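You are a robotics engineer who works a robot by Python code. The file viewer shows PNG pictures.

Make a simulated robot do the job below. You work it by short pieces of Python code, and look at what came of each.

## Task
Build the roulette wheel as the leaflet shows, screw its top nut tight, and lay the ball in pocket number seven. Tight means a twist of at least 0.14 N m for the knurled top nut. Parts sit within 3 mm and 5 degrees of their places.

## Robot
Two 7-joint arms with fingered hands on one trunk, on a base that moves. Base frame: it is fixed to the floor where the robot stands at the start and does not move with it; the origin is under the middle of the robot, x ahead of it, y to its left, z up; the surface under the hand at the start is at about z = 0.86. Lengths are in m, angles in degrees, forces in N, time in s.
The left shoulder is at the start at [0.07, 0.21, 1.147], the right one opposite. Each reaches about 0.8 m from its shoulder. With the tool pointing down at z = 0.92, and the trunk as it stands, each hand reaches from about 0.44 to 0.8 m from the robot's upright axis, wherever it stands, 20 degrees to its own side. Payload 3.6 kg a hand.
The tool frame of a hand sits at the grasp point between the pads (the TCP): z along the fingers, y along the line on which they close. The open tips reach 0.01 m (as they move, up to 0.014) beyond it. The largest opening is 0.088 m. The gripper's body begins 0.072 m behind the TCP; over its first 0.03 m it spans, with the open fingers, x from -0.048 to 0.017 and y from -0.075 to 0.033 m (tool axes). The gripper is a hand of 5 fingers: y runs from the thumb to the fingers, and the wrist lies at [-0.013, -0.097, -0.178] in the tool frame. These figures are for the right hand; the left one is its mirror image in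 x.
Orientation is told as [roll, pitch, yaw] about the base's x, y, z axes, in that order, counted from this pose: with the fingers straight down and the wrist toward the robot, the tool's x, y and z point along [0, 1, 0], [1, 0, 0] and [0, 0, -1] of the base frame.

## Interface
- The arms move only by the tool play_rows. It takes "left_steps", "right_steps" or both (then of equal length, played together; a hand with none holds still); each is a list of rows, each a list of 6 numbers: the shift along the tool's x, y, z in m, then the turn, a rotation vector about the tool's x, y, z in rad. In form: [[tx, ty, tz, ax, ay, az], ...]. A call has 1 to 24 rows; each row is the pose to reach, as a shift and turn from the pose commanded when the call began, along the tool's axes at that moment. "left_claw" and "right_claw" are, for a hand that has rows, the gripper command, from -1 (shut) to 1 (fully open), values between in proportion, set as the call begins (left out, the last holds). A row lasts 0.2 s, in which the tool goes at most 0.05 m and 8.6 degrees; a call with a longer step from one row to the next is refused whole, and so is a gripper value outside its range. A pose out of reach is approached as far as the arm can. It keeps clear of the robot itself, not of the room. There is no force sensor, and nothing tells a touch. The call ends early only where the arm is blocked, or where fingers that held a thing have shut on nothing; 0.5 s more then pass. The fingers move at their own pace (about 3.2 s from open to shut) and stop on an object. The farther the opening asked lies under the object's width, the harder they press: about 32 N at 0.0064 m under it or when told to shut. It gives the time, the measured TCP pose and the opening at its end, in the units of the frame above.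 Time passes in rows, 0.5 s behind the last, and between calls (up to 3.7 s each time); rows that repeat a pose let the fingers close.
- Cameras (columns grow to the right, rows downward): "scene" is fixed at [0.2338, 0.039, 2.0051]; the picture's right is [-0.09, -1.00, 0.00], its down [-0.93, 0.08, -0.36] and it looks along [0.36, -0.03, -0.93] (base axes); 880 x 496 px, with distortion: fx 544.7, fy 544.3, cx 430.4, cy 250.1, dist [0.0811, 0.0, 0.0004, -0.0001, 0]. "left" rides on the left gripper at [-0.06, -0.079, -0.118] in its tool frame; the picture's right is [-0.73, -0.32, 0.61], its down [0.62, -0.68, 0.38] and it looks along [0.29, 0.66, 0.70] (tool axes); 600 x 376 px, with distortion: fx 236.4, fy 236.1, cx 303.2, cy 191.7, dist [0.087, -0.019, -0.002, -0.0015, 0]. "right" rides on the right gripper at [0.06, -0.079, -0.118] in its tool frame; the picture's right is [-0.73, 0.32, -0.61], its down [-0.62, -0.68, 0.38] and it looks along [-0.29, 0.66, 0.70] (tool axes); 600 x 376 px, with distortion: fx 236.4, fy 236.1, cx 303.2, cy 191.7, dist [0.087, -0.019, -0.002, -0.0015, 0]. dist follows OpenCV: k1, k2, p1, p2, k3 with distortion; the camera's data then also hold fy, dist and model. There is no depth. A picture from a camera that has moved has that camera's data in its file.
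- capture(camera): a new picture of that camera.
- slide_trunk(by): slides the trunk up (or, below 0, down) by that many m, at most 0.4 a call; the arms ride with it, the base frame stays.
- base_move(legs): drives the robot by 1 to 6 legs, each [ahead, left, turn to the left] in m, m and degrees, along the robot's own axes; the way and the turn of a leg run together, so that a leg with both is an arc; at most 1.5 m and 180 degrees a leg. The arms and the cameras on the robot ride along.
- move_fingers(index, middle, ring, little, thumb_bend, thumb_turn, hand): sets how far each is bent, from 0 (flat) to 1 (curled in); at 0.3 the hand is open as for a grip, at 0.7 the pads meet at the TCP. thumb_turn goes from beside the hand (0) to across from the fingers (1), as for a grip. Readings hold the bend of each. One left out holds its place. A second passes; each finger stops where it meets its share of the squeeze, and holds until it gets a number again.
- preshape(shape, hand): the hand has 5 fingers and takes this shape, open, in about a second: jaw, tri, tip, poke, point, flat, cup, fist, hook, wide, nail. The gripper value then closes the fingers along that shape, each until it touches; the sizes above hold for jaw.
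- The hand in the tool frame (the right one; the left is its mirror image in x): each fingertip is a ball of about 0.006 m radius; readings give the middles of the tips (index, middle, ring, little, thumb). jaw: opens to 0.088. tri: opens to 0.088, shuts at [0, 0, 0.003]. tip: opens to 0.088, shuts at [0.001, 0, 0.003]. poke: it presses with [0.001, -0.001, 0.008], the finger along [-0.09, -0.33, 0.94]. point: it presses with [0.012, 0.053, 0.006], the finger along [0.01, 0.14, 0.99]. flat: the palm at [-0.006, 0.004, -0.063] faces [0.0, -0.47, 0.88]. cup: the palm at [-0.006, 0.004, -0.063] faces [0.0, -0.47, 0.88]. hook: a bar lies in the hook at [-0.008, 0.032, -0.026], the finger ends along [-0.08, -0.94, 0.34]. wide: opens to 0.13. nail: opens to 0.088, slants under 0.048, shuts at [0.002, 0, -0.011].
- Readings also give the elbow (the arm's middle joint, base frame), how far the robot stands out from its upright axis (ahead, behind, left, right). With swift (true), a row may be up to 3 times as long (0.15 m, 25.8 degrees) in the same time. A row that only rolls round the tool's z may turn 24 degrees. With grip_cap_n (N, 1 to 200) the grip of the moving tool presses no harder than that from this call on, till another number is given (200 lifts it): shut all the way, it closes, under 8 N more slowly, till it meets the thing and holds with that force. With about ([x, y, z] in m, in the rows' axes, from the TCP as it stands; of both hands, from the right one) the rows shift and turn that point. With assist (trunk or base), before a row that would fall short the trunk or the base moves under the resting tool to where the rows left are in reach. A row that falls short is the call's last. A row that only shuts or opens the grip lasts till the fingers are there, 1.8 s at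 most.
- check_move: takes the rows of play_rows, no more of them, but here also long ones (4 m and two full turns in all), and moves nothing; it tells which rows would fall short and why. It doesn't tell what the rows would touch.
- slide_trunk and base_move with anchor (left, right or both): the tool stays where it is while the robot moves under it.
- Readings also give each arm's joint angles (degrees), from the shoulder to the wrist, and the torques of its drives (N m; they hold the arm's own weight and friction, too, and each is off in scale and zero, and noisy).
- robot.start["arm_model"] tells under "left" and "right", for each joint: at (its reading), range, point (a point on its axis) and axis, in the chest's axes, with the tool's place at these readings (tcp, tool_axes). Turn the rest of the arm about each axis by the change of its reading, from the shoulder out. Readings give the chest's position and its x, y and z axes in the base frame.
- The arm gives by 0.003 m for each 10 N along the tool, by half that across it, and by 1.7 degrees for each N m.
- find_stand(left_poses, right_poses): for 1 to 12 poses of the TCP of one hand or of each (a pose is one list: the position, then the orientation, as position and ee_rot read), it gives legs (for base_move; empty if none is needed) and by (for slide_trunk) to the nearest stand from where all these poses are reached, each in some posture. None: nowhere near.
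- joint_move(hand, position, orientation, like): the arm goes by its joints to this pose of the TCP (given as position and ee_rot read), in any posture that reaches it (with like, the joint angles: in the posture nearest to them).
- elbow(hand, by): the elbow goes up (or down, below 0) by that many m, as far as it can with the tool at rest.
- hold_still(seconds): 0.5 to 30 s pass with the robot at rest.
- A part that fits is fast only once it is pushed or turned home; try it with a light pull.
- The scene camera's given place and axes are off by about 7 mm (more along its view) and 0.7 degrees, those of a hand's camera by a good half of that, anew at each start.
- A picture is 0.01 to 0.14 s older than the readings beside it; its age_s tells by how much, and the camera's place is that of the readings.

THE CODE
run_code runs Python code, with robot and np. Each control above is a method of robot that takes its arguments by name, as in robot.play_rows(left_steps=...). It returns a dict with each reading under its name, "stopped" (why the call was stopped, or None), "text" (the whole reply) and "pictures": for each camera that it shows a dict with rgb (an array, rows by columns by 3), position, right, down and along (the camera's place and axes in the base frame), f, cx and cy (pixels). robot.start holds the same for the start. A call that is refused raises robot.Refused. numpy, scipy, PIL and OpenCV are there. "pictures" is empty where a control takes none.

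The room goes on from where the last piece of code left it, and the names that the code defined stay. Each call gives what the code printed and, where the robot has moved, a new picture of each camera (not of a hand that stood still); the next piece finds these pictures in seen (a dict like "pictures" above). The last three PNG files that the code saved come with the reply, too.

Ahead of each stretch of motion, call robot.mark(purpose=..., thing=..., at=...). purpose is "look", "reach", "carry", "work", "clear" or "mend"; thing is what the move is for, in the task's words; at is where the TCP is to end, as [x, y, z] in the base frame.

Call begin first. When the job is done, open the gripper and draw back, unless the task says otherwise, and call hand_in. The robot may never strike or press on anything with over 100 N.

Request:
begin()

```text
The code runs in /workdir/runs/start0.
clock: 0.0
left_position: [0.5389, 0.1792, 1.1422]
left_ee_rot: [-0.1, 0.1, 0.2]
left_finger_gap: 0.0877
left_shape: jaw
left_bend: [0.3, 0.3, 0.3, 0.3, 0.3, 0.97]
left_fingertips: [[-0.0045, 0.0488, 0.0017], [0.0089, 0.0503, 0.0025], [0.0227, 0.0495, 0.0001], [0.036, 0.0479, -0.0153], [0.0005, -0.0496, 0.0007]]
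left_joint angles: [119.3, 48.5, -95.1, 105.4, 82.0, -80.9, 57.9]
left_joint torques: [10.18, -2.0, 5.51, -1.49, -0.22, 0.29, -0.06]
left_elbow: [0.2656, 0.4205, 1.2534]
right_position: [0.5158, -0.2366, 1.1318]
right_ee_rot: [0.0, 0.0, 0.0]
right_finger_gap: 0.088
right_shape: jaw
right_bend: [0.3, 0.3, 0.3, 0.3, 0.3, 0.97]
right_fingertips: [[0.0048, 0.0492, 0.0008], [-0.0087, 0.0498, 0.0031], [-0.0229, 0.0498, 0.0002], [-0.0361, 0.0469, -0.0158], [-0.0007, -0.0501, 0.0014]]
right_joint angles: [118.6, 59.5, -94.1, 111.4, -98.3, 80.9, -127.3]
right_joint torques: [13.89, -2.91, 6.67, -1.46, -0.53, -0.28, 0.06]
right_elbow: [0.2294, -0.4602, 1.2325]
trunk travel left (down, up): [-0.683, 0.257]
robot x, y, heading: [0.0014, -0.0036, -0.1]
stands out: [0.603, 0.267, 0.487, 0.527]
chest position: [0.0044, -0.0002, 1.1476]
chest axes: [[1.0, 0.0, -0.0027], [0.0, 1.0, 0.0002], [0.0027, -0.0002, 1.0]]
at 0 s; pictures: scene, right, left
```

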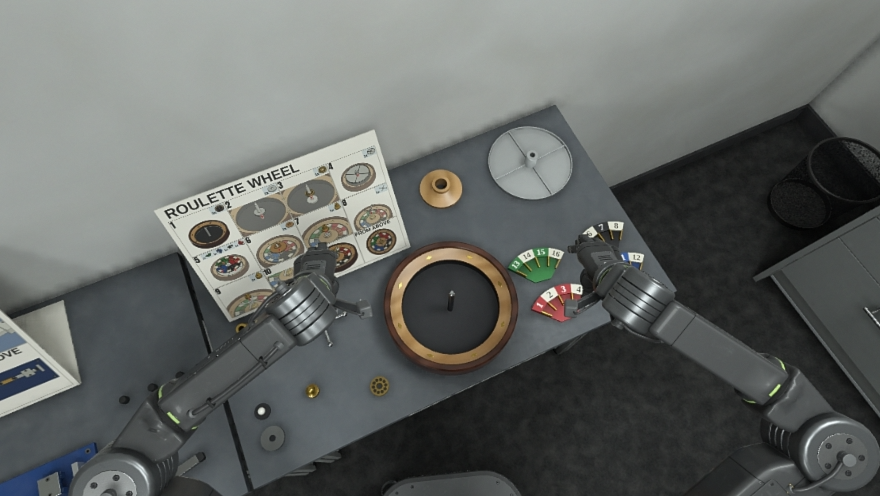

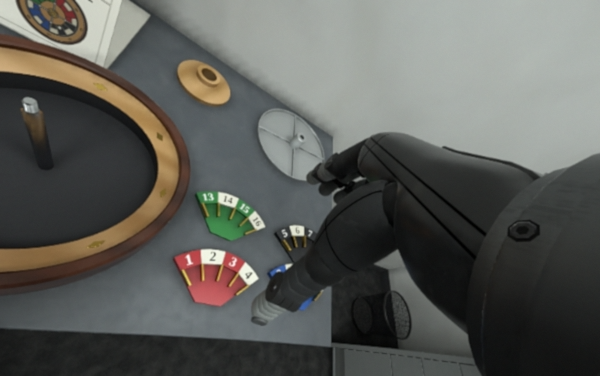

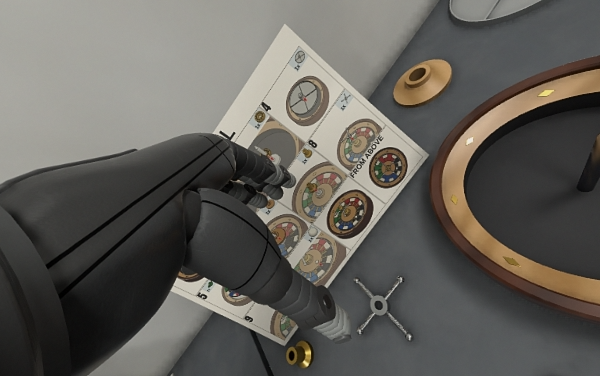

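```python
from PIL import Image
import cv2, json
S=robot.start
print(S.keys())
print(S['arm_model'])
for k,p in S['pictures'].items():
    print(k,{a:(b if a!='rgb' else b.shape) for a,b in p.items()})
def crop(p,x0,y0,x1,y1,s,name):
    im=p['rgb'] if isinstance(p,dict) else p
    c=cv2.resize(im[y0:y1,x0:x1],None,fx=s,fy=s,interpolation=cv2.INTER_CUBIC)
    Image.fromarray(c).save(name)
P0=S['pictures']
crop(P0['scene'],150,120,420,330,5,'a.png')
crop(P0['left'],160,10,440,376,4,'b.png')
crop(P0['scene'],370,110,670,390,4,'c.png')
```

```text
dict_keys(['stopped', 'text', 'clock', 'left_position', 'left_ee_rot', 'left_finger_gap', 'left_shape', 'left_bend', 'left_fingertips', 'left_joint angles', 'left_joint torques', 'left_elbow', 'right_position', 'right_ee_rot', 'right_finger_gap', 'right_shape', 'right_bend', 'right_fingertips', 'right_joint angles', 'right_joint torques', 'right_elbow', 'trunk travel left (down, up)', 'robot x, y, heading', 'stands out', 'chest position', 'chest axes', 'pictures', 'arm_model'])
{'left': {'at': [119.31, 48.45, -95.07, 105.45, 82.03, -80.94, 57.91], 'range': [[-66.0, 170.0], [-23.0, 147.0], [-147.0, 147.0], [2.0, 144.0], [-164.0, 164.0], [-81.0, 81.0], [-172.0, 172.0]], 'point': [[0.0669, 0.1426, 0.0003], [0.0669, 0.2105, 0.0003], [0.12, 0.2794, 0.0303], [0.2642, 0.4209, 0.1088], [0.3336, 0.3589, 0.1381], [0.4353, 0.1933, 0.1762], [0.4686, 0.1933, 0.1324]], 'axis': [[0.0, -1.0, 0.0002], [-0.4919, 0.0002, 0.8706], [-0.5775, -0.7485, -0.3261], [0.4324, 0.0585, -0.8998], [-0.5137, 0.8361, -0.1925], [-0.674, -0.5321, -0.5125], [-0.6051, -0.0002, 0.7961]], 'slides': [False, False, False, False, False, False, False], 'tcp': [0.533, 0.1807, -0.0012], 'tool_axes': [[-0.0009, 1.0, -0.0004], [1.0, 0.0009, 0.0042], [0.0042, -0.0004, -1.0]]},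 'right': {'at': [118.63, 59.46, -94.15, 111.42, -98.26, 80.94, -127.25], 'range': [[-66.0, 170.0], [-23.0, 147.0], [-147.0, 147.0], [2.0, 144.0], [-164.0, 164.0], [-81.0, 81.0], [-172.0, 172.0]], 'point': [[0.0669, -0.1421, 0.0004], [0.0669, -0.21, 0.0004], [0.1079, -0.2893, 0.0229], [0.2264, -0.4595, 0.0857], [0.3001, -0.4041, 0.1181], [0.4131, -0.2484, 0.1649], [0.4464, -0.2484, 0.1211]], 'axis': [[0.0, -1.0, 0.0002], [0.4815, -0.0002, -0.8765], [0.4454, -0.8612, 0.2449], [-0.4256, 0.0369, 0.9041], [0.5706, 0.7864, 0.2365], [-0.6338, 0.6049, -0.4821], [0.6055, 0.0002, -0.7958]], 'slides': [False, False, False, False, False, False, False], 'tcp': [0.5108, -0.2358, -0.0125], 'tool_axes': [[-0.0005, 1.0, -0.0002], [1.0, 0.0005, 0.0046], [0.0046, -0.0002, -1.0]]}}
scene {'position': array([0.2338, 0.039 , 2.0051]), 'right': array([-0.0877, -0.9961,  0.    ]), 'down': array([-0.9305,  0.0819, -0.3571]), 'along': array([ 0.3557, -0.0313, -0.9341]), 'f': 544.7, 'cx': 430.4, 'cy': 250.1, 'fy': 544.3, 'dist': array([ 0.0811,  0.    ,  0.0004, -0.0001,  0.    ]), 'model': 'radial', 'age_s': 0.033, 'rgb': (496, 880, 3)}
right {'position': array([ 0.4383, -0.176 ,  1.2506]), 'right': array([ 0.3244, -0.7261,  0.6063]), 'down': array([-0.6816, -0.6239, -0.3825]), 'along': array([ 0.656 , -0.2892, -0.6973]), 'f': 236.4, 'cx': 303.2, 'cy': 191.7, 'fy': 236.1, 'dist': array([ 0.087 , -0.019 , -0.002 , -0.0015,  0.    ]), 'model': 'radial', 'age_s': 0.037, 'rgb': (376, 600, 3)}
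left {'position': array([0.4594, 0.1202, 1.2606]), 'right': array([-0.323 , -0.7266, -0.6064]), 'down': array([-0.6818,  0.6231, -0.3834]), 'along': array([ 0.6564,  0.2895, -0.6966]), 'f': 236.4, 'cx': 303.2, 'cy': 191.7, 'fy': 236.1, 'dist': array([ 0.087 , -0.019 , -0.002 , -0.0015,  0.    ]), 'model': 'radial', 'age_s': 0.027, 'rgb': (376, 600, 3)}
at 0 s; pictures: a.png, b.png, c.png
```

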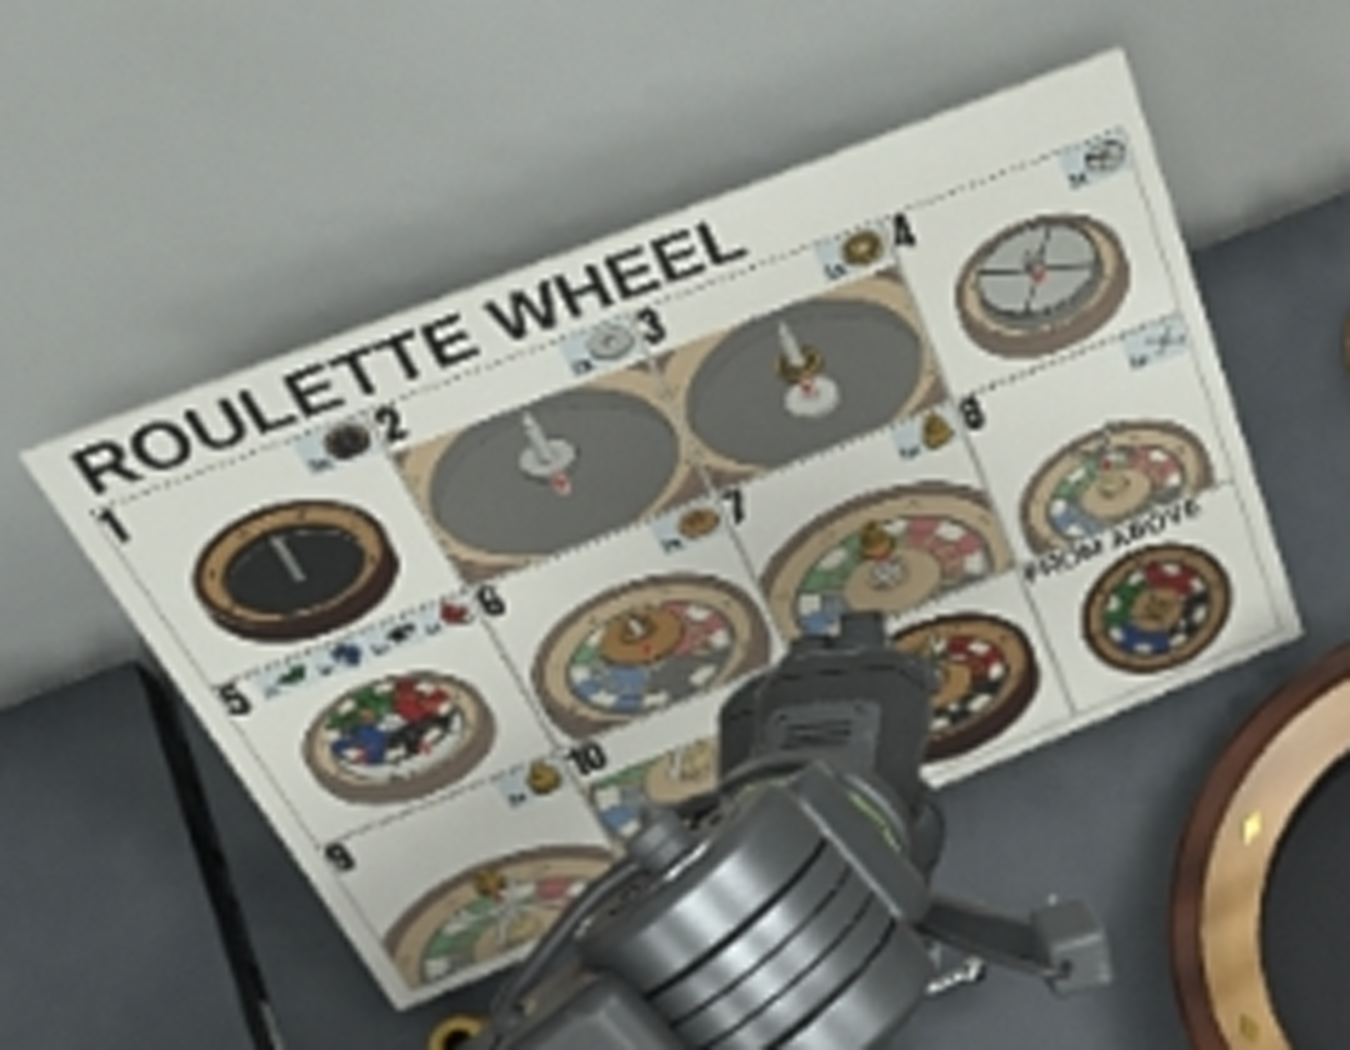

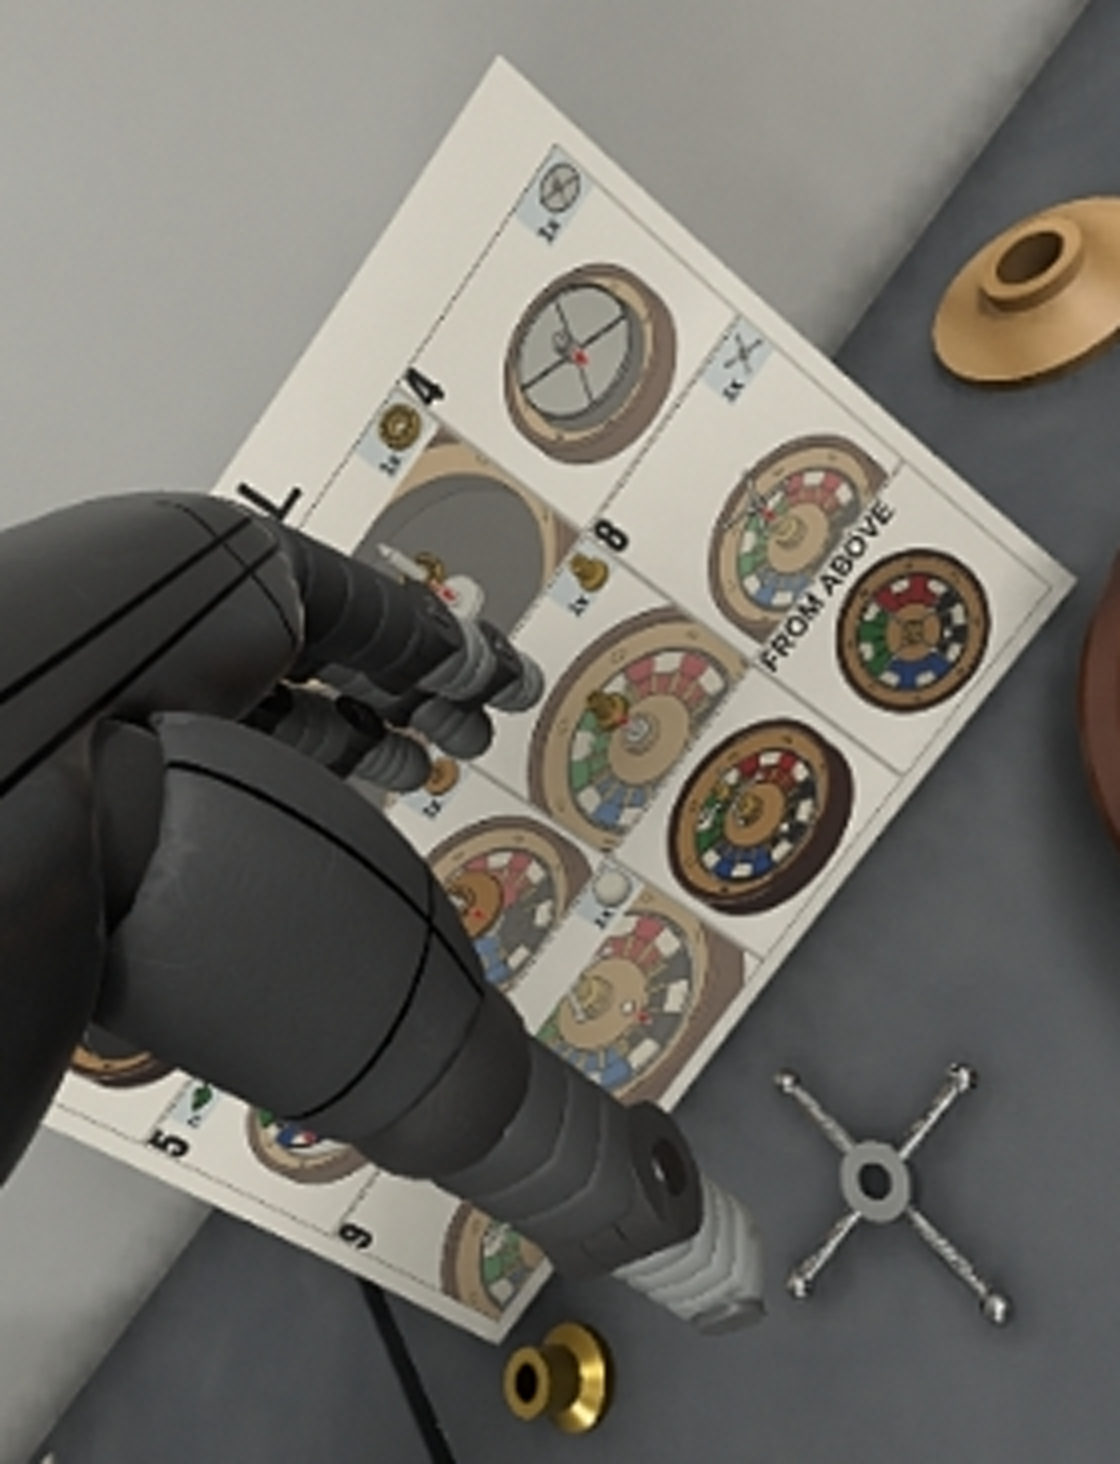

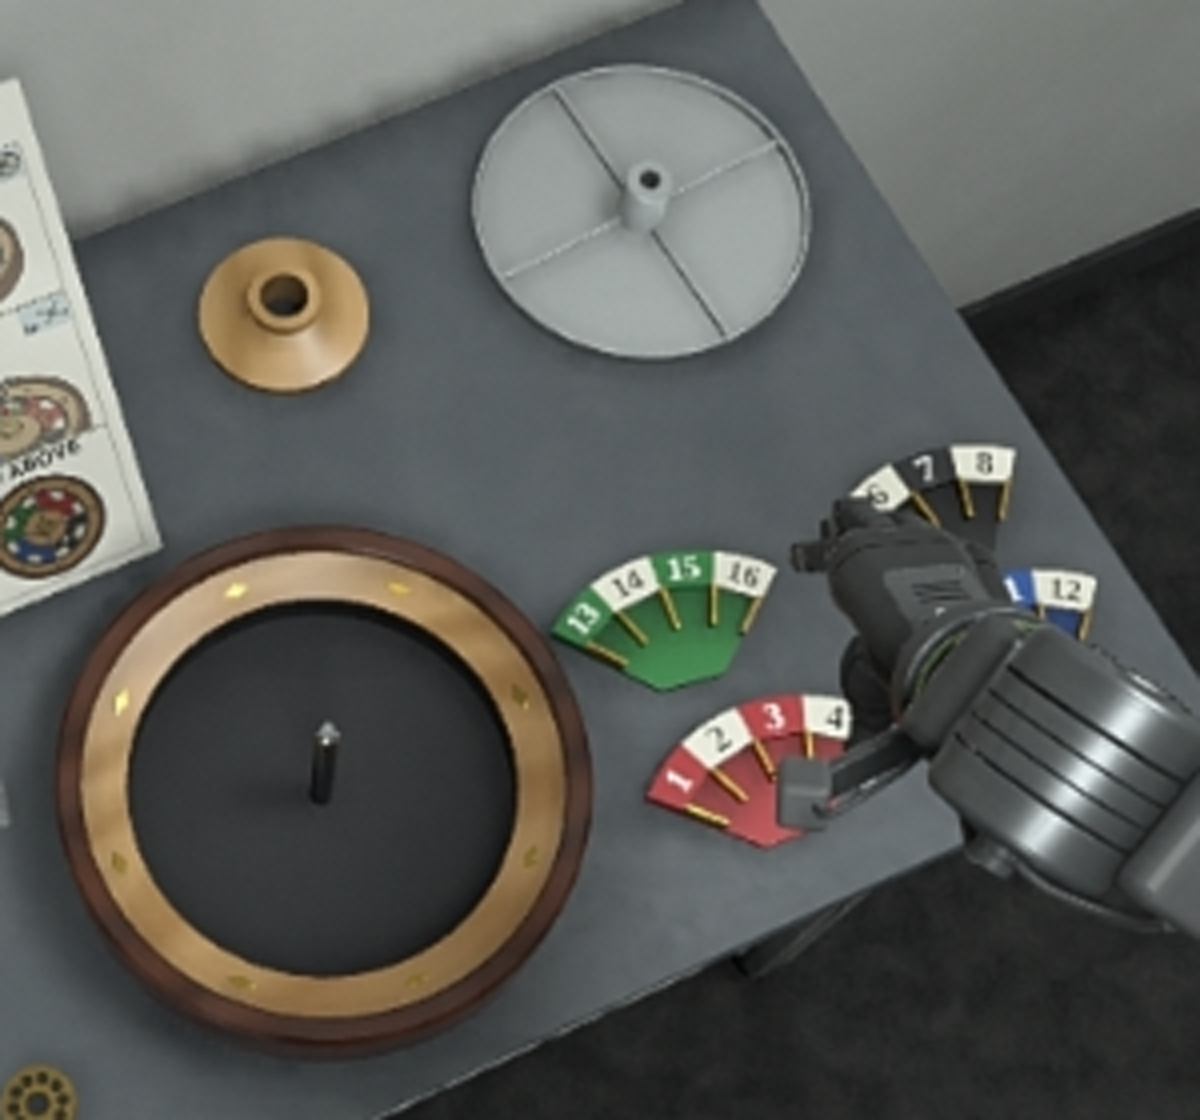

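```python
crop(P0['scene'],220,290,420,470,6,'a.png')
crop(P0['right'],150,40,370,340,4,'b.png')
crop(P0['right'],0,20,200,300,4,'c.png')
```

```text
at 0 s; pictures: a.png, b.png, c.png
```

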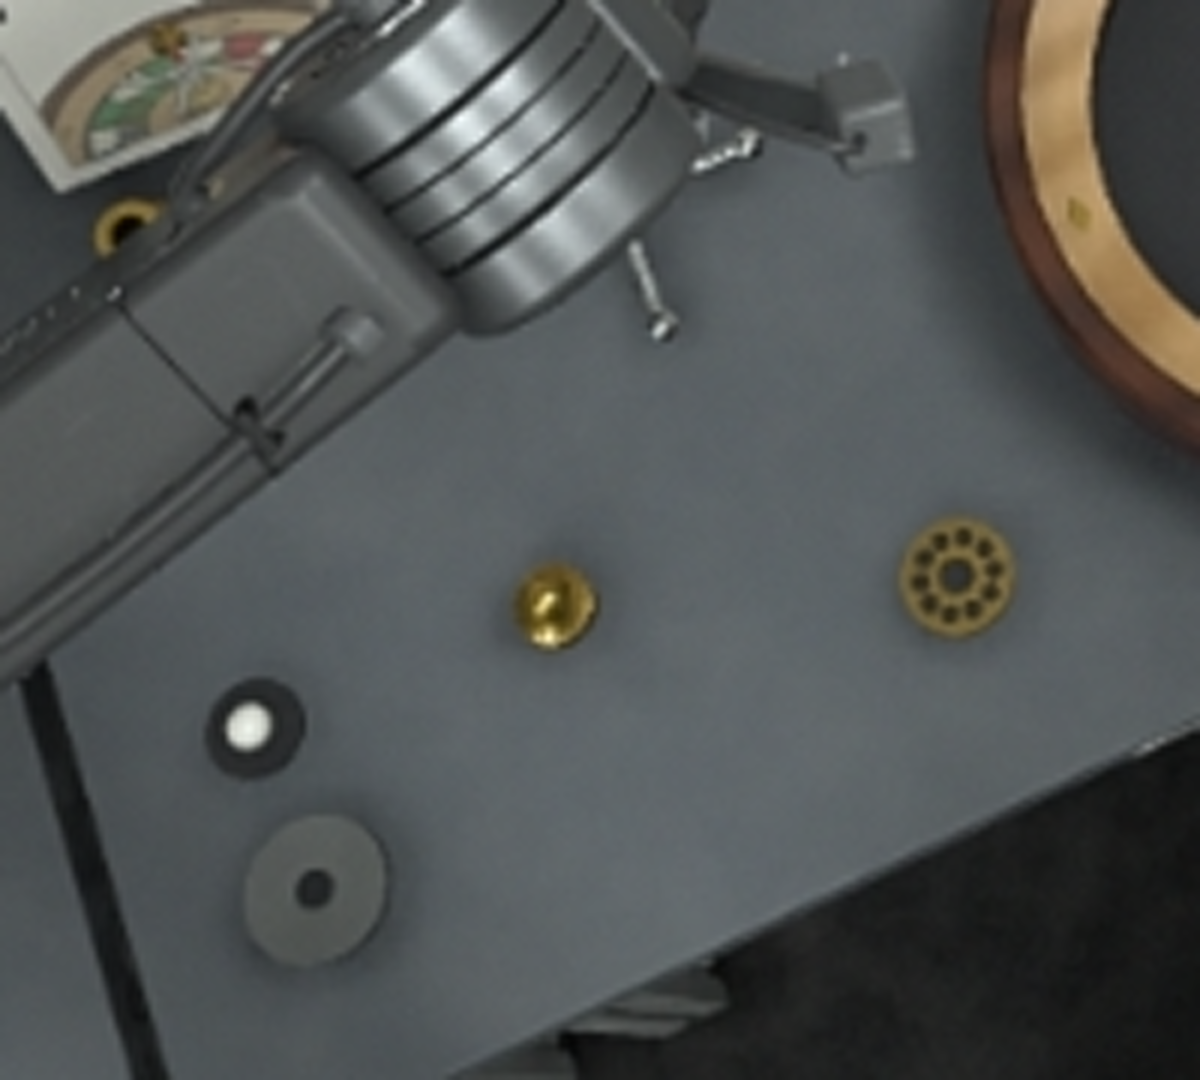

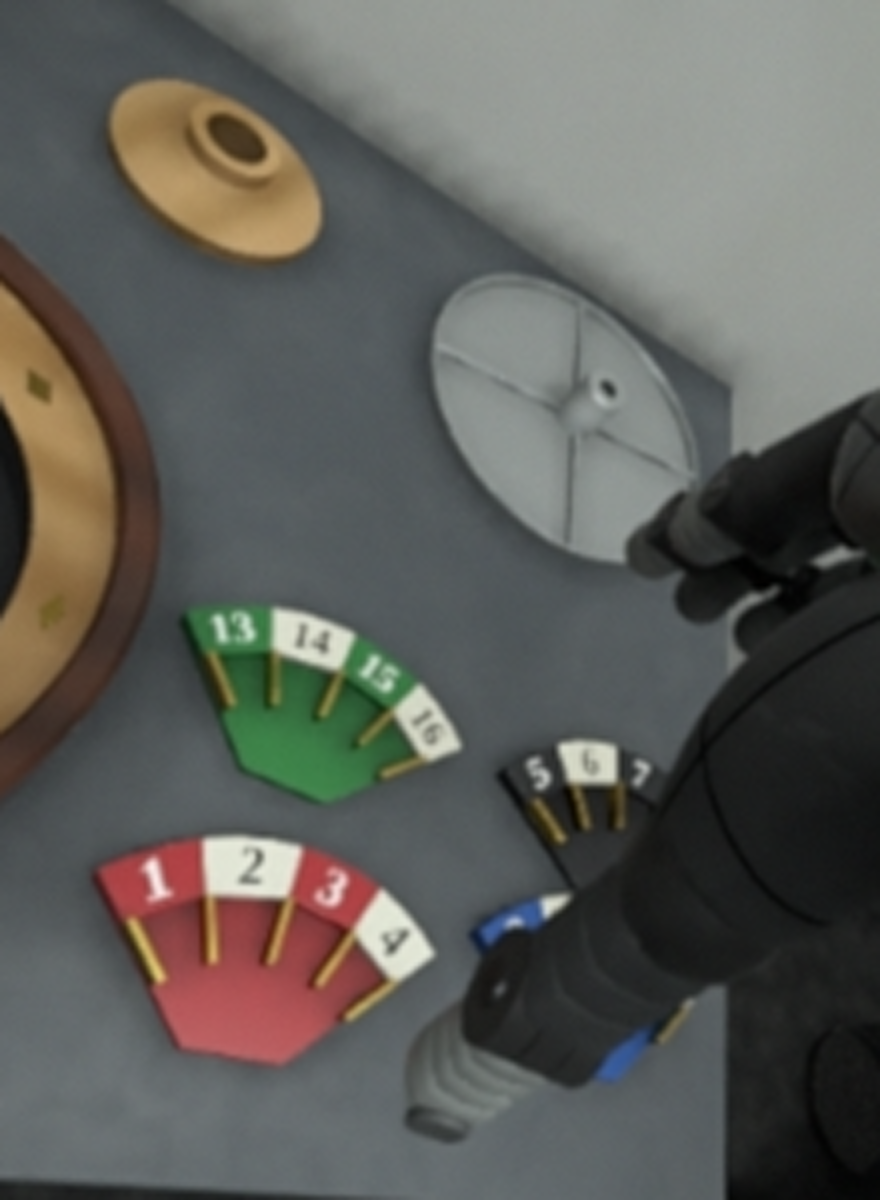

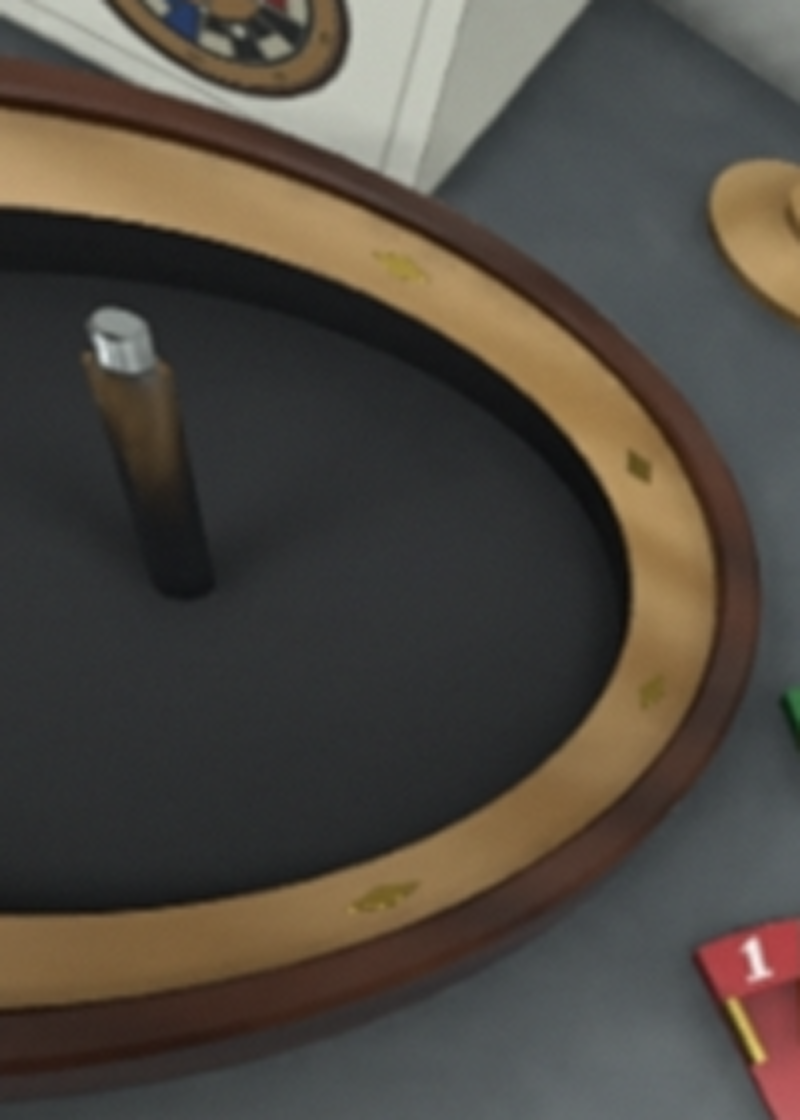

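```python
from scipy.spatial.transform import Rotation as Rot
from scipy.optimize import least_squares
np.set_printoptions(precision=4,suppress=True,linewidth=160)
def camR(p): 
    R=np.array([p['right'],p['down'],p['along']],float).T
    u,s,vt=np.linalg.svd(R); return u@vt
def Kof(p): return np.array([[p['f'],0,p['cx']],[0,p['fy'],p['cy']],[0,0,1.]])
def ray(p,uv):
    n=cv2.undistortPointsIter(np.array(uv,float).reshape(-1,1,2),Kof(p),np.array(p['dist'],float),None,None,(cv2.TERM_CRITERIA_COUNT|cv2.TERM_CRITERIA_EPS,100,1e-9)).reshape(-1,2)
    d=np.c_[n,np.ones(len(n))]@camR(p).T
    d/=np.linalg.norm(d,axis=1)[:,None]
    return d if np.ndim(uv)>1 else d[0]
def onz(p,uv,z):
    d=ray(p,uv); o=np.array(p['position'])
    t=(z-o[2])/d[...,2]
    return o+d*t[...,None] if d.ndim>1 else o+d*t
def proj(p,X):
    X=np.array(X,float); Xc=(X.reshape(-1,3)-p['position'])@camR(p)
    x=Xc[:,0]/Xc[:,2]; y=Xc[:,1]/Xc[:,2]; r2=x*x+y*y
    k1,k2,p1,p2,k3=p['dist']; f=1+k1*r2+k2*r2*r2+k3*r2**3
    xd=x*f+2*p1*x*y+p2*(r2+2*x*x); yd=y*f+p1*(r2+2*y*y)+2*p2*x*y
    uv=np.c_[p['f']*xd+p['cx'],p['fy']*yd+p['cy']]
    return uv if X.ndim>1 else uv[0]
def tri(obs):
    A=np.zeros((3,3));b=np.zeros(3)
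    for p,uv in obs:
        d=ray(p,uv);M=np.eye(3)-np.outer(d,d);A+=M;b+=M@p['position']
    X=np.linalg.solve(A,b)
    return X,[np.round(proj(p,X)-uv,1) for p,uv in obs]
sc,rc,lc=P0['scene'],P0['right'],P0['left']
def cu(x0,y0,s,u,v): return (x0+(u+.5)/s-.5,y0+(v+.5)/s-.5)
C=lambda u,v:cu(370,110,4,u,v)
B=lambda u,v:cu(150,40,4,u,v)
print('spindle top',tri([(sc,C(327,732)),(rc,cu(0,20,4,118,322))]))
print('spindle base',tri([(sc,C(320,795)),(rc,cu(0,20,4,184,582))]))
print('rotor hub top',tri([(sc,C(650,179)),(rc,B(607,388))]))
print('cone top',tri([(sc,C(284,294)),(rc,B(236,138))]))
print('green corner13',tri([(sc,C(552,632)),(rc,B(186,608))]))
print('green corner16',tri([(sc,C(777,569)),(rc,B(463,746))]))
print('green inner l',tri([(sc,C(662,690)),(rc,B(243,768))]))
print('green inner r',tri([(sc,C(724,673)),(rc,B(325,803))]))
print('red corner1',tri([(sc,C(647,795)),(rc,B(97,871))]))
print('red inner l',tri([(sc,C(765,850)),(rc,B(181,1047))]))
Lb=lambda u,v:cu(160,10,4,u,v)
print('cone top L',tri([(sc,C(284,294)),(lc,Lb(1029,260))]), tri([(rc,B(236,138)),(lc,Lb(1029,260))]))
A_=lambda u,v:cu(220,290,6,u,v)
print('cross ball',tri([(sc,A_(660,325)),(lc,Lb(995,1307))]))
print('cross ball2',tri([(sc,A_(750,145)),(lc,Lb(962,1077))]))
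print('turret top',tri([(sc,A_(128,230)),(lc,Lb(527,1383))]))
for n,uv in dict(washer=(315,889),wl=(243,889),wr=(387,889),bearing=(957,576),bl=(898,576),br=(1016,576),nut=(555,605),nl=(513,605),nr=(598,605),ball=(249,725),holder=(255,728)).items():
    print(n,onz(sc,A_(*uv),0.863))
```

```text
spindle top (array([ 0.538 , -0.0301,  1.003 ]), [array([ 1. , -6.5]), array([-20.7,   6.5])])
spindle base (array([ 0.5389, -0.0291,  0.8849]), [array([ 0.1, -6.2]), array([-13.5,   7.4])])
rotor hub top (array([ 0.8473, -0.2444,  0.941 ]), [array([ 0.8, -0.2]), array([-0.7, -0.4])])
cone top (array([ 0.8121, -0.041 ,  0.918 ]), [array([ 2.7, -2.7]), array([-5.2, -0.8])])
green corner13 (array([ 0.595 , -0.1591,  0.9385]), [array([ 2.7, -3.8]), array([-8.1,  1.5])])
green corner16 (array([ 0.5935, -0.2578,  0.9898]), [array([-0.3,  0. ]), array([0.4, 0.3])])
green inner l (array([ 0.5453, -0.2008,  0.9794]), [array([ 2.7, -3.2]), array([-8.1,  1.6])])
green inner r (array([ 0.5307, -0.2163,  1.0341]), [array([ 2.1, -1.2]), array([-5. , -0.6])])
red corner1 (array([ 0.5176, -0.1966,  0.9066]), [array([ 0.1, -5.8]), array([-8.5,  8.1])])
red inner l (array([ 0.5518, -0.3303,  0.5739]), [array([-3. , -2.7]), array([0.2, 4.7])])
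cone top L (array([ 0.8059, -0.0296,  0.9252]), [array([-2.1, -1.4]), array([ 3.7, -0.9])]) (array([ 0.8416, -0.0385,  0.8974]), [array([-0.6,  0.6]), array([-0.4, -0.7])])
cross ball (array([0.496 , 0.2449, 0.8107]), [array([-3. , -2.9]), array([6.7, 3. ])])
cross ball2 (array([0.543 , 0.1942, 0.893 ]), [array([-1. , -5.4]), array([6.5, 7.3])])
turret top (array([0.5292, 0.4006, 0.9075]), [array([-0.6, -5.6]), array([3.6, 8.2])])
washer [0.3044 0.3435 0.863 ]
wl [0.3068 0.3666 0.863 ]
wr [0.302  0.3204 0.863 ]
bearing [0.3831 0.1309 0.863 ]
bl [0.385  0.1508 0.863 ]
br [0.3813 0.1109 0.863 ]
nut [0.3864 0.2662 0.863 ]
nl [0.3877 0.2802 0.863 ]
nr [0.385  0.2519 0.863 ]
ball [0.3577 0.3665 0.863 ]
holder [0.3565 0.3645 0.863 ]
at 0 s; pictures: none, as the robot has not moved
```

```python
R0=np.array([[0,1,0],[1,0,0],[0,0,-1.]]).T
def rotm(rpy): return Rot.from_euler('xyz',rpy,degrees=True).as_matrix()@R0
def rpy_of(R): return Rot.from_matrix(R@R0.T).as_euler('xyz',degrees=True)
CAL={k:np.zeros(6) for k in ('scene','left','right')}
def fix(p,cam,cal=None,dp=None):
    c=(CAL if cal is None else cal)[cam]
    R=camR(p); pos=np.array(p['position'])+R@c[:3]; R=R@Rot.from_rotvec(c[3:]).as_matrix()
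    q=dict(p); q['position']=pos; q['right'],q['down'],q['along']=R.T
    return q
Rc=lambda u,v:cu(0,20,4,u,v)
La=lambda u,v:cu(150,120,5,u,v)
pts={
 'sp_top':[('scene',C(327,732)),('right',Rc(118,322))],
 'rot_hub':[('scene',C(650,179)),('right',B(607,388))],
 'cone_top':[('scene',C(284,294)),('right',B(236,138)),('left',Lb(1029,260))],
 'g13':[('scene',C(552,632)),('right',B(186,608))],
 'g16':[('scene',C(777,569)),('right',B(463,746))],
 'gil':[('scene',C(662,690)),('right',B(243,768))],
 'gir':[('scene',C(724,673)),('right',B(325,803))],
 'r1':[('scene',C(647,795)),('right',B(97,871))],
 'ril':[('scene',C(765,850)),('right',B(181,1047))],
 'xb1':[('scene',A_(660,325)),('left',Lb(995,1307))],
 'xb2':[('scene',A_(750,145)),('left',Lb(962,1077))],
 'tur':[('scene',A_(128,230)),('left',Lb(527,1383))],
 'lfTR':[('scene',La(1121,46)),('left',Lb(499,55))],
 'lfBR':[('scene',La(1304,635)),('left',Lb(1077,579))],
 'lfBL':[('scene',La(398,1009)),('left',Lb(500,1344))],
 'tabTR':[('scene',(554.5,104.5)),('right',B(731,388))],
 'd1':[('scene',C(398,588)),('right',Rc(400,266))],
 'd2':[('scene',C(520,695)),('right',Rc(639,467))],
 'd3':[('scene',C(531,857)),('right',Rc(652,691))],
 'd4':[('scene',C(416,979)),('right',Rc(384,896))],
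 'd8':[('scene',C(236,591)),('left',(546.5,93))],
 'd7':[('scene',C(121,701)),('left',(469.5,141))],
 'd6':[('scene',C(118,862)),('left',(454,200.5))],
 'd5':[('scene',C(241,982)),('left',(511,261))],
}
names=list(pts)
X0=np.array([tri([(P0[c],uv) for c,uv in pts[n]])[0] for n in names])
X0=np.array([onz(sc,pts[n][0][1],0.89) for n in names])
def res(x):
    cal={k:x[6*i:6*i+6] for i,k in enumerate(('scene','left','right'))}
    X=x[18:].reshape(-1,3); F={k:fix(P0[k],k,cal) for k in cal}
    r=[]
    for n,Xi in zip(names,X):
        for c,uv in pts[n]: r+=list((proj(F[c],Xi)-uv)/0.5)
    r+=list(cal['scene'][:3]/0.006)+list(cal['scene'][3:]/np.radians(.5))
    for k in('left','right'): r+=list(cal[k][:3]/0.003)+list(cal[k][3:]/np.radians(.3))
    D=dict(zip(names,X))
    r.append((D['tabTR'][2]-0.86)/0.003)
    zd=np.mean([D['d%d'%i][2] for i in range(1,9)])
    r+=[(D['d%d'%i][2]-zd)/0.0005 for i in range(1,9)]
    r+=[(D[k][2]-0.865)/0.003 for k in('gil','gir','ril','lfBR','lfBL','xb1','xb2')]
    r+=[(D[k][2]-0.873)/0.005 for k in('g13','g16','r1')]
    return np.array(r)
s=least_squares(res,np.r_[np.zeros(18),X0.ravel()],loss='soft_l1')
for i,k in enumerate(('scene','left','right')): CAL[k]=s.x[6*i:6*i+6]; print(k,CAL[k][:3]*1000,np.degrees(CAL[k][3:]))
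F0={k:fix(P0[k],k) for k in CAL}
for n,X in zip(names,s.x[18:].reshape(-1,3)): print(n,X,[np.round(proj(F0[c],X)-uv,1) for c,uv in pts[n]])
for n,uv in dict(washer=(315,889),bearing=(957,576),nut=(555,605),ball=(249,725),holder=(255,728)).items():
    print(n,onz(F0['scene'],A_(*uv),0.863))
for uv in[(248,490),(610,322),(677,290),(554.5,104.5),(182,252)]: print(uv,onz(F0['scene'],uv,0.86))
crop(sc,200,400,560,496,4,'a.png')
```

```text
scene [   9.9485 -133.7943   -2.4865] [-5.1458 -0.6575  0.2463]
left [4.4225 2.3684 5.1575] [ 0.1697 -0.706   0.3048]
right [-0.2617 -0.9212 -2.3894] [-0.1246 -0.0805 -0.9826]
sp_top [ 0.5501 -0.027   0.9955] [array([-0.2,  7.5]), array([ 0.1, -0.1])]
rot_hub [ 0.8852 -0.2491  0.9097] [array([ 0.7, -0.1]), array([-0.5, -0.2])]
cone_top [ 0.8428 -0.0346  0.8912] [array([ 0.2, -0.1]), array([-0. , -0.1]), array([0.1, 0.1])]
g13 [ 0.6338 -0.1636  0.8741] [array([-0.3,  0.1]), array([0.2, 0.1])]
g16 [ 0.6586 -0.2928  0.8768] [array([ 0. , -0.2]), array([-0.1,  0.1])]
gil [ 0.5973 -0.2212  0.8647] [array([-0.4,  0.3]), array([0.3, 0. ])]
gir [ 0.6043 -0.2568  0.8652] [array([-0.3,  0. ]), array([0.2, 0.1])]
r1 [ 0.536  -0.2025  0.873 ] [array([-0.5,  1.5]), array([ 0.4, -0. ])]
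ril [ 0.505  -0.2631  0.8651] [array([-0.7,  0. ]), array([0.2, 0.2])]
xb1 [0.5009 0.2382 0.865 ] [array([0.1, 1.1]), array([-0.2, -0.2])]
xb2 [0.5645 0.2044 0.8649] [array([-0.4,  0.4]), array([ 0.1, -0.3])]
tur [0.5484 0.4192 0.8896] [array([-0. ,  1.5]), array([-0.1, -0.3])]
lfTR [0.8699 0.0921 1.1182] [array([0.1, 0. ]), array([-0.1,  0. ])]
lfBR [0.7056 0.0484 0.8647] [array([-0.3, -0.1]), array([ 0.2, -0.1])]
lfBL [0.5736 0.4534 0.8611] [array([ 0.4, -0.3]), array([-0.3,  0.3])]
tabTR [ 1.0286 -0.3279  0.87  ] [array([ 0.2, -0.2]), array([-3.6,  0.2])]
d1 [ 0.5706 -0.0633  1.045 ] [array([ 0.7, 26.4]), array([ 0.1, -0.4])]
d2 [ 0.5662 -0.1165  1.0454] [array([-1.4, -0.6]), array([-0. ,  0.4])]
d3 [ 0.5271 -0.1505  1.0452] [array([ 16.5, -22.3]), array([-0.3, -0. ])]
d4 [ 0.4746 -0.1467  1.0452] [array([ 47.1, -24.5]), array([-0.2, -0. ])]
d8 [0.5735 0.0024 1.0453] [array([ 6.5, 27.2]), array([-0.2, -0. ])]
d7 [0.5782 0.0552 1.0454] [array([ 7.3, -0.3]), array([-0.1,  0.3])]
d6 [0.5439 0.0955 1.0453] [array([-12.1, -20.7]), array([0.3, 0.1])]
d5 [0.4924 0.0994 1.0452] [array([-43.1, -23. ]), array([0.2, 0. ])]
washer [0.3248 0.3614 0.863 ]
bearing [0.4064 0.1375 0.863 ]
nut [0.4099 0.2785 0.863 ]
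ball [0.3804 0.3842 0.863 ]
holder [0.3792 0.3821 0.863 ]
(248, 490) [0.2324 0.4088 0.86  ]
(610, 322) [ 0.4971 -0.3706  0.86  ]
(677, 290) [ 0.5545 -0.526   0.86  ]
(554.5, 104.5) [ 1.0336 -0.3303  0.86  ]
(182, 252) [0.7411 0.561  0.86  ]
at 0 s; pictures: a.png
```

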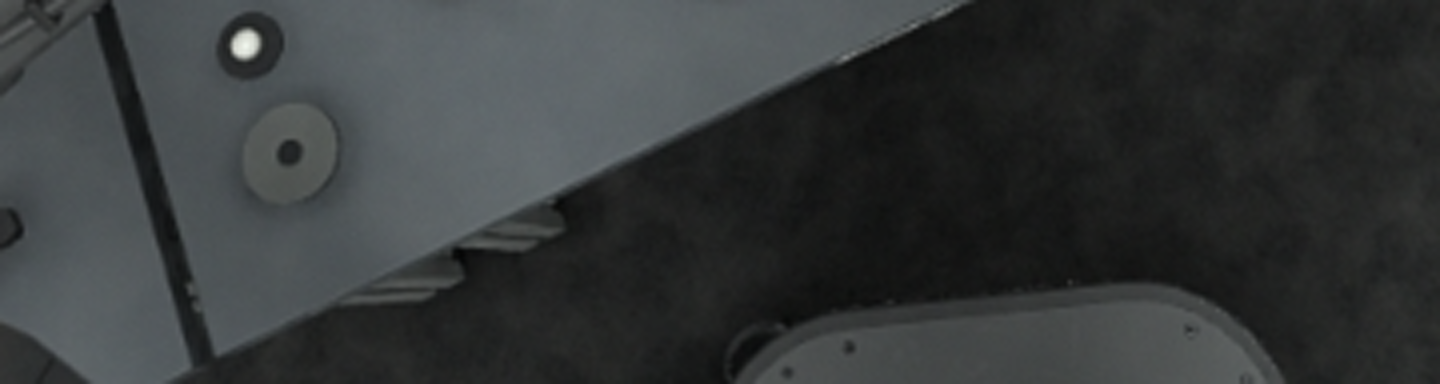

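```python
for i in range(1,9): pts.pop('d%d'%i)
pts.update({
 'd1':[('scene',C(398,588)),('right',Rc(639,467)),('left',(546.5,93))],
 'd2':[('scene',C(520,695)),('right',Rc(652,691))],
 'd3':[('scene',C(531,857)),('right',Rc(384,896))],
 'd8':[('scene',C(236,591)),('right',Rc(400,266)),('left',(469.5,141))],
 'd7':[('scene',C(121,701)),('left',(454,200.5))],
 'd6':[('scene',C(118,862)),('left',(511,261))]})
names=list(pts)
X0=np.array([onz(sc,pts[n][0][1],0.89) for n in names])
def res(x):
    cal={k:x[6*i:6*i+6] for i,k in enumerate(('scene','left','right'))}
    X=x[18:].reshape(-1,3); F={k:fix(P0[k],k,cal) for k in cal}
    r=[]
    for n,Xi in zip(names,X):
        for c,uv in pts[n]: r+=list((proj(F[c],Xi)-uv)/0.5)
    r+=list(cal['scene'][:3]/0.006)+list(cal['scene'][3:]/np.radians(.5))
    for k in('left','right'): r+=list(cal[k][:3]/0.003)+list(cal[k][3:]/np.radians(.3))
    D=dict(zip(names,X))
    r.append((D['tabTR'][2]-0.86)/0.003)
    ds=[1,2,3,6,7,8]
    zd=np.mean([D['d%d'%i][2] for i in ds])
    r+=[(D['d%d'%i][2]-zd)/0.0005 for i in ds]
    r+=[(D[k][2]-0.865)/0.004 for k in('gil','gir','ril','lfBR','lfBL','xb1','xb2')]
    r+=[(D[k][2]-0.873)/0.005 for k in('g13','g16','r1')]
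    return np.array(r)
s=least_squares(res,np.r_[np.zeros(18),X0.ravel()])
for i,k in enumerate(('scene','left','right')): CAL[k]=s.x[6*i:6*i+6]; print(k,CAL[k][:3]*1000,np.degrees(CAL[k][3:]))
F0={k:fix(P0[k],k) for k in CAL}
for n,X in zip(names,s.x[18:].reshape(-1,3)): print(n,X,[np.round(proj(F0[c],X)-uv,1) for c,uv in pts[n]])
for n,uv in dict(washer=(315,889),bearing=(957,576),nut=(555,605),ball=(249,725),holder=(255,728)).items():
    print(n,onz(F0['scene'],A_(*uv),0.863))
for uv in[(248,490),(610,322),(677,290),(554.5,104.5),(182,252)]: print(uv,onz(F0['scene'],uv,0.86))
for z in (0.1,0.2,0.3): print([onz(F0['scene'],uv,z) for uv in[(384,495),(410,477),(480,471),(521,495)]])
for z in (0.3,0.5,0.7): print([onz(F0['scene'],uv,z) for uv in[(288,477),(315,470),(340,458)]])
```

```text
scene [-1.1917 -7.5896 -3.3995] [ 0.6908 -0.136   0.395 ]
left [ 1.1272 -0.6434  5.4949] [-0.1787 -0.0964 -0.2287]
right [-1.2949  3.8662 -3.2254] [ 0.04   -0.0885 -0.0049]
sp_top [ 0.55   -0.0257  0.9938] [array([ 0.1, -0.6]), array([-0.2,  0.2])]
rot_hub [ 0.8955 -0.2552  0.901 ] [array([-0.2,  0. ]), array([0.2, 0.1])]
cone_top [ 0.845  -0.0359  0.8921] [array([0.1, 0.3]), array([ 0.2, -0.1]), array([-0.1,  0.1])]
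g13 [ 0.6311 -0.1629  0.8753] [array([-0.1, -0.3]), array([-0.1,  0.2])]
g16 [ 0.6564 -0.2927  0.8744] [array([-0. , -0.1]), array([-0.1,  0.1])]
gil [ 0.5945 -0.2196  0.865 ] [array([-0.1,  0.1]), array([ 0.1, -0. ])]
gir [ 0.6013 -0.2551  0.8651] [array([-0.,  0.]), array([0., 0.])]
r1 [ 0.5338 -0.2003  0.8726] [array([0.1, 0.3]), array([ 0.1, -0.2])]
ril [ 0.5022 -0.2601  0.864 ] [array([ 0.2, -0.5]), array([-0.2,  0.1])]
xb1 [0.5002 0.2344 0.8662] [array([-0.2,  0.2]), array([ 0.1, -0.1])]
xb2 [0.5636 0.2015 0.8653] [array([-0.3, -0.4]), array([0.3, 0.1])]
tur [0.5444 0.4087 0.8977] [array([0. , 0.1]), array([-0., -0.])]
lfTR [0.8472 0.0952 1.1265] [array([0.1, 0. ]), array([-0.,  0.])]
lfBR [0.7048 0.0468 0.8678] [array([ 0.1, -0.4]), array([0.1, 0.3])]
lfBL [0.5703 0.4446 0.865 ] [array([0., 0.]), array([-0., -0.])]
tabTR [ 1.0568 -0.3452  0.8597] [array([0.2, 0. ]), array([-0.2, -0.2])]
d1 [ 0.6508 -0.078   0.9103] [array([0.2, 0.2]), array([0.1, 0. ]), array([-0.1,  0. ])]
d2 [ 0.5844 -0.1344  0.9103] [array([-0.1,  0.3]), array([ 0.1, -0.1])]
d3 [ 0.4976 -0.1274  0.9103] [array([-0.2,  0.1]), array([0.1, 0. ])]
d8 [0.658  0.0097 0.9102] [array([-0., -0.]), array([-0. , -0.1]), array([ 0.1, -0.1])]
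d7 [0.6008 0.0768 0.9102] [array([-0.3,  0.4]), array([ 0. , -0.3])]
d6 [0.5148 0.083  0.9103] [array([0.4, 0.1]), array([-0.1,  0.1])]
washer [0.3268 0.35   0.863 ]
bearing [0.405  0.1355 0.863 ]
nut [0.409  0.2719 0.863 ]
ball [0.3807 0.3731 0.863 ]
holder [0.3795 0.3711 0.863 ]
(248, 490) [0.2391 0.393  0.86  ]
(610, 322) [ 0.4932 -0.3639  0.86  ]
(677, 290) [ 0.5507 -0.5213  0.86  ]
(554.5, 104.5) [ 1.0567 -0.3445  0.86  ]
(182, 252) [0.7427 0.5564 0.86  ]
[array([0.1793, 0.2016, 0.1   ]), array([0.2224, 0.1159, 0.1   ]), array([ 0.2191, -0.1093,  0.1   ]), array([ 0.1402, -0.2288,  0.1   ])]
[array([0.1825, 0.1931, 0.2   ]), array([0.2233, 0.1119, 0.2   ]), array([ 0.2202, -0.1015,  0.2   ]), array([ 0.1454, -0.2147,  0.2   ])]
[array([0.1857, 0.1846, 0.3   ]), array([0.2242, 0.1079, 0.3   ]), array([ 0.2213, -0.0937,  0.3   ]), array([ 0.1506, -0.2007,  0.3   ])]
[array([0.2597, 0.4543, 0.3   ]), array([0.2697, 0.378 , 0.3   ]), array([0.2939, 0.3061, 0.3   ])]
[array([0.2574, 0.4059, 0.5   ]), array([0.2662, 0.3385, 0.5   ]), array([0.2876, 0.275 , 0.5   ])]
[array([0.2551, 0.3574, 0.7   ]), array([0.2627, 0.2989, 0.7   ]), array([0.2813, 0.2438, 0.7   ])]
at 0 s; pictures: none, as the robot has not moved
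```

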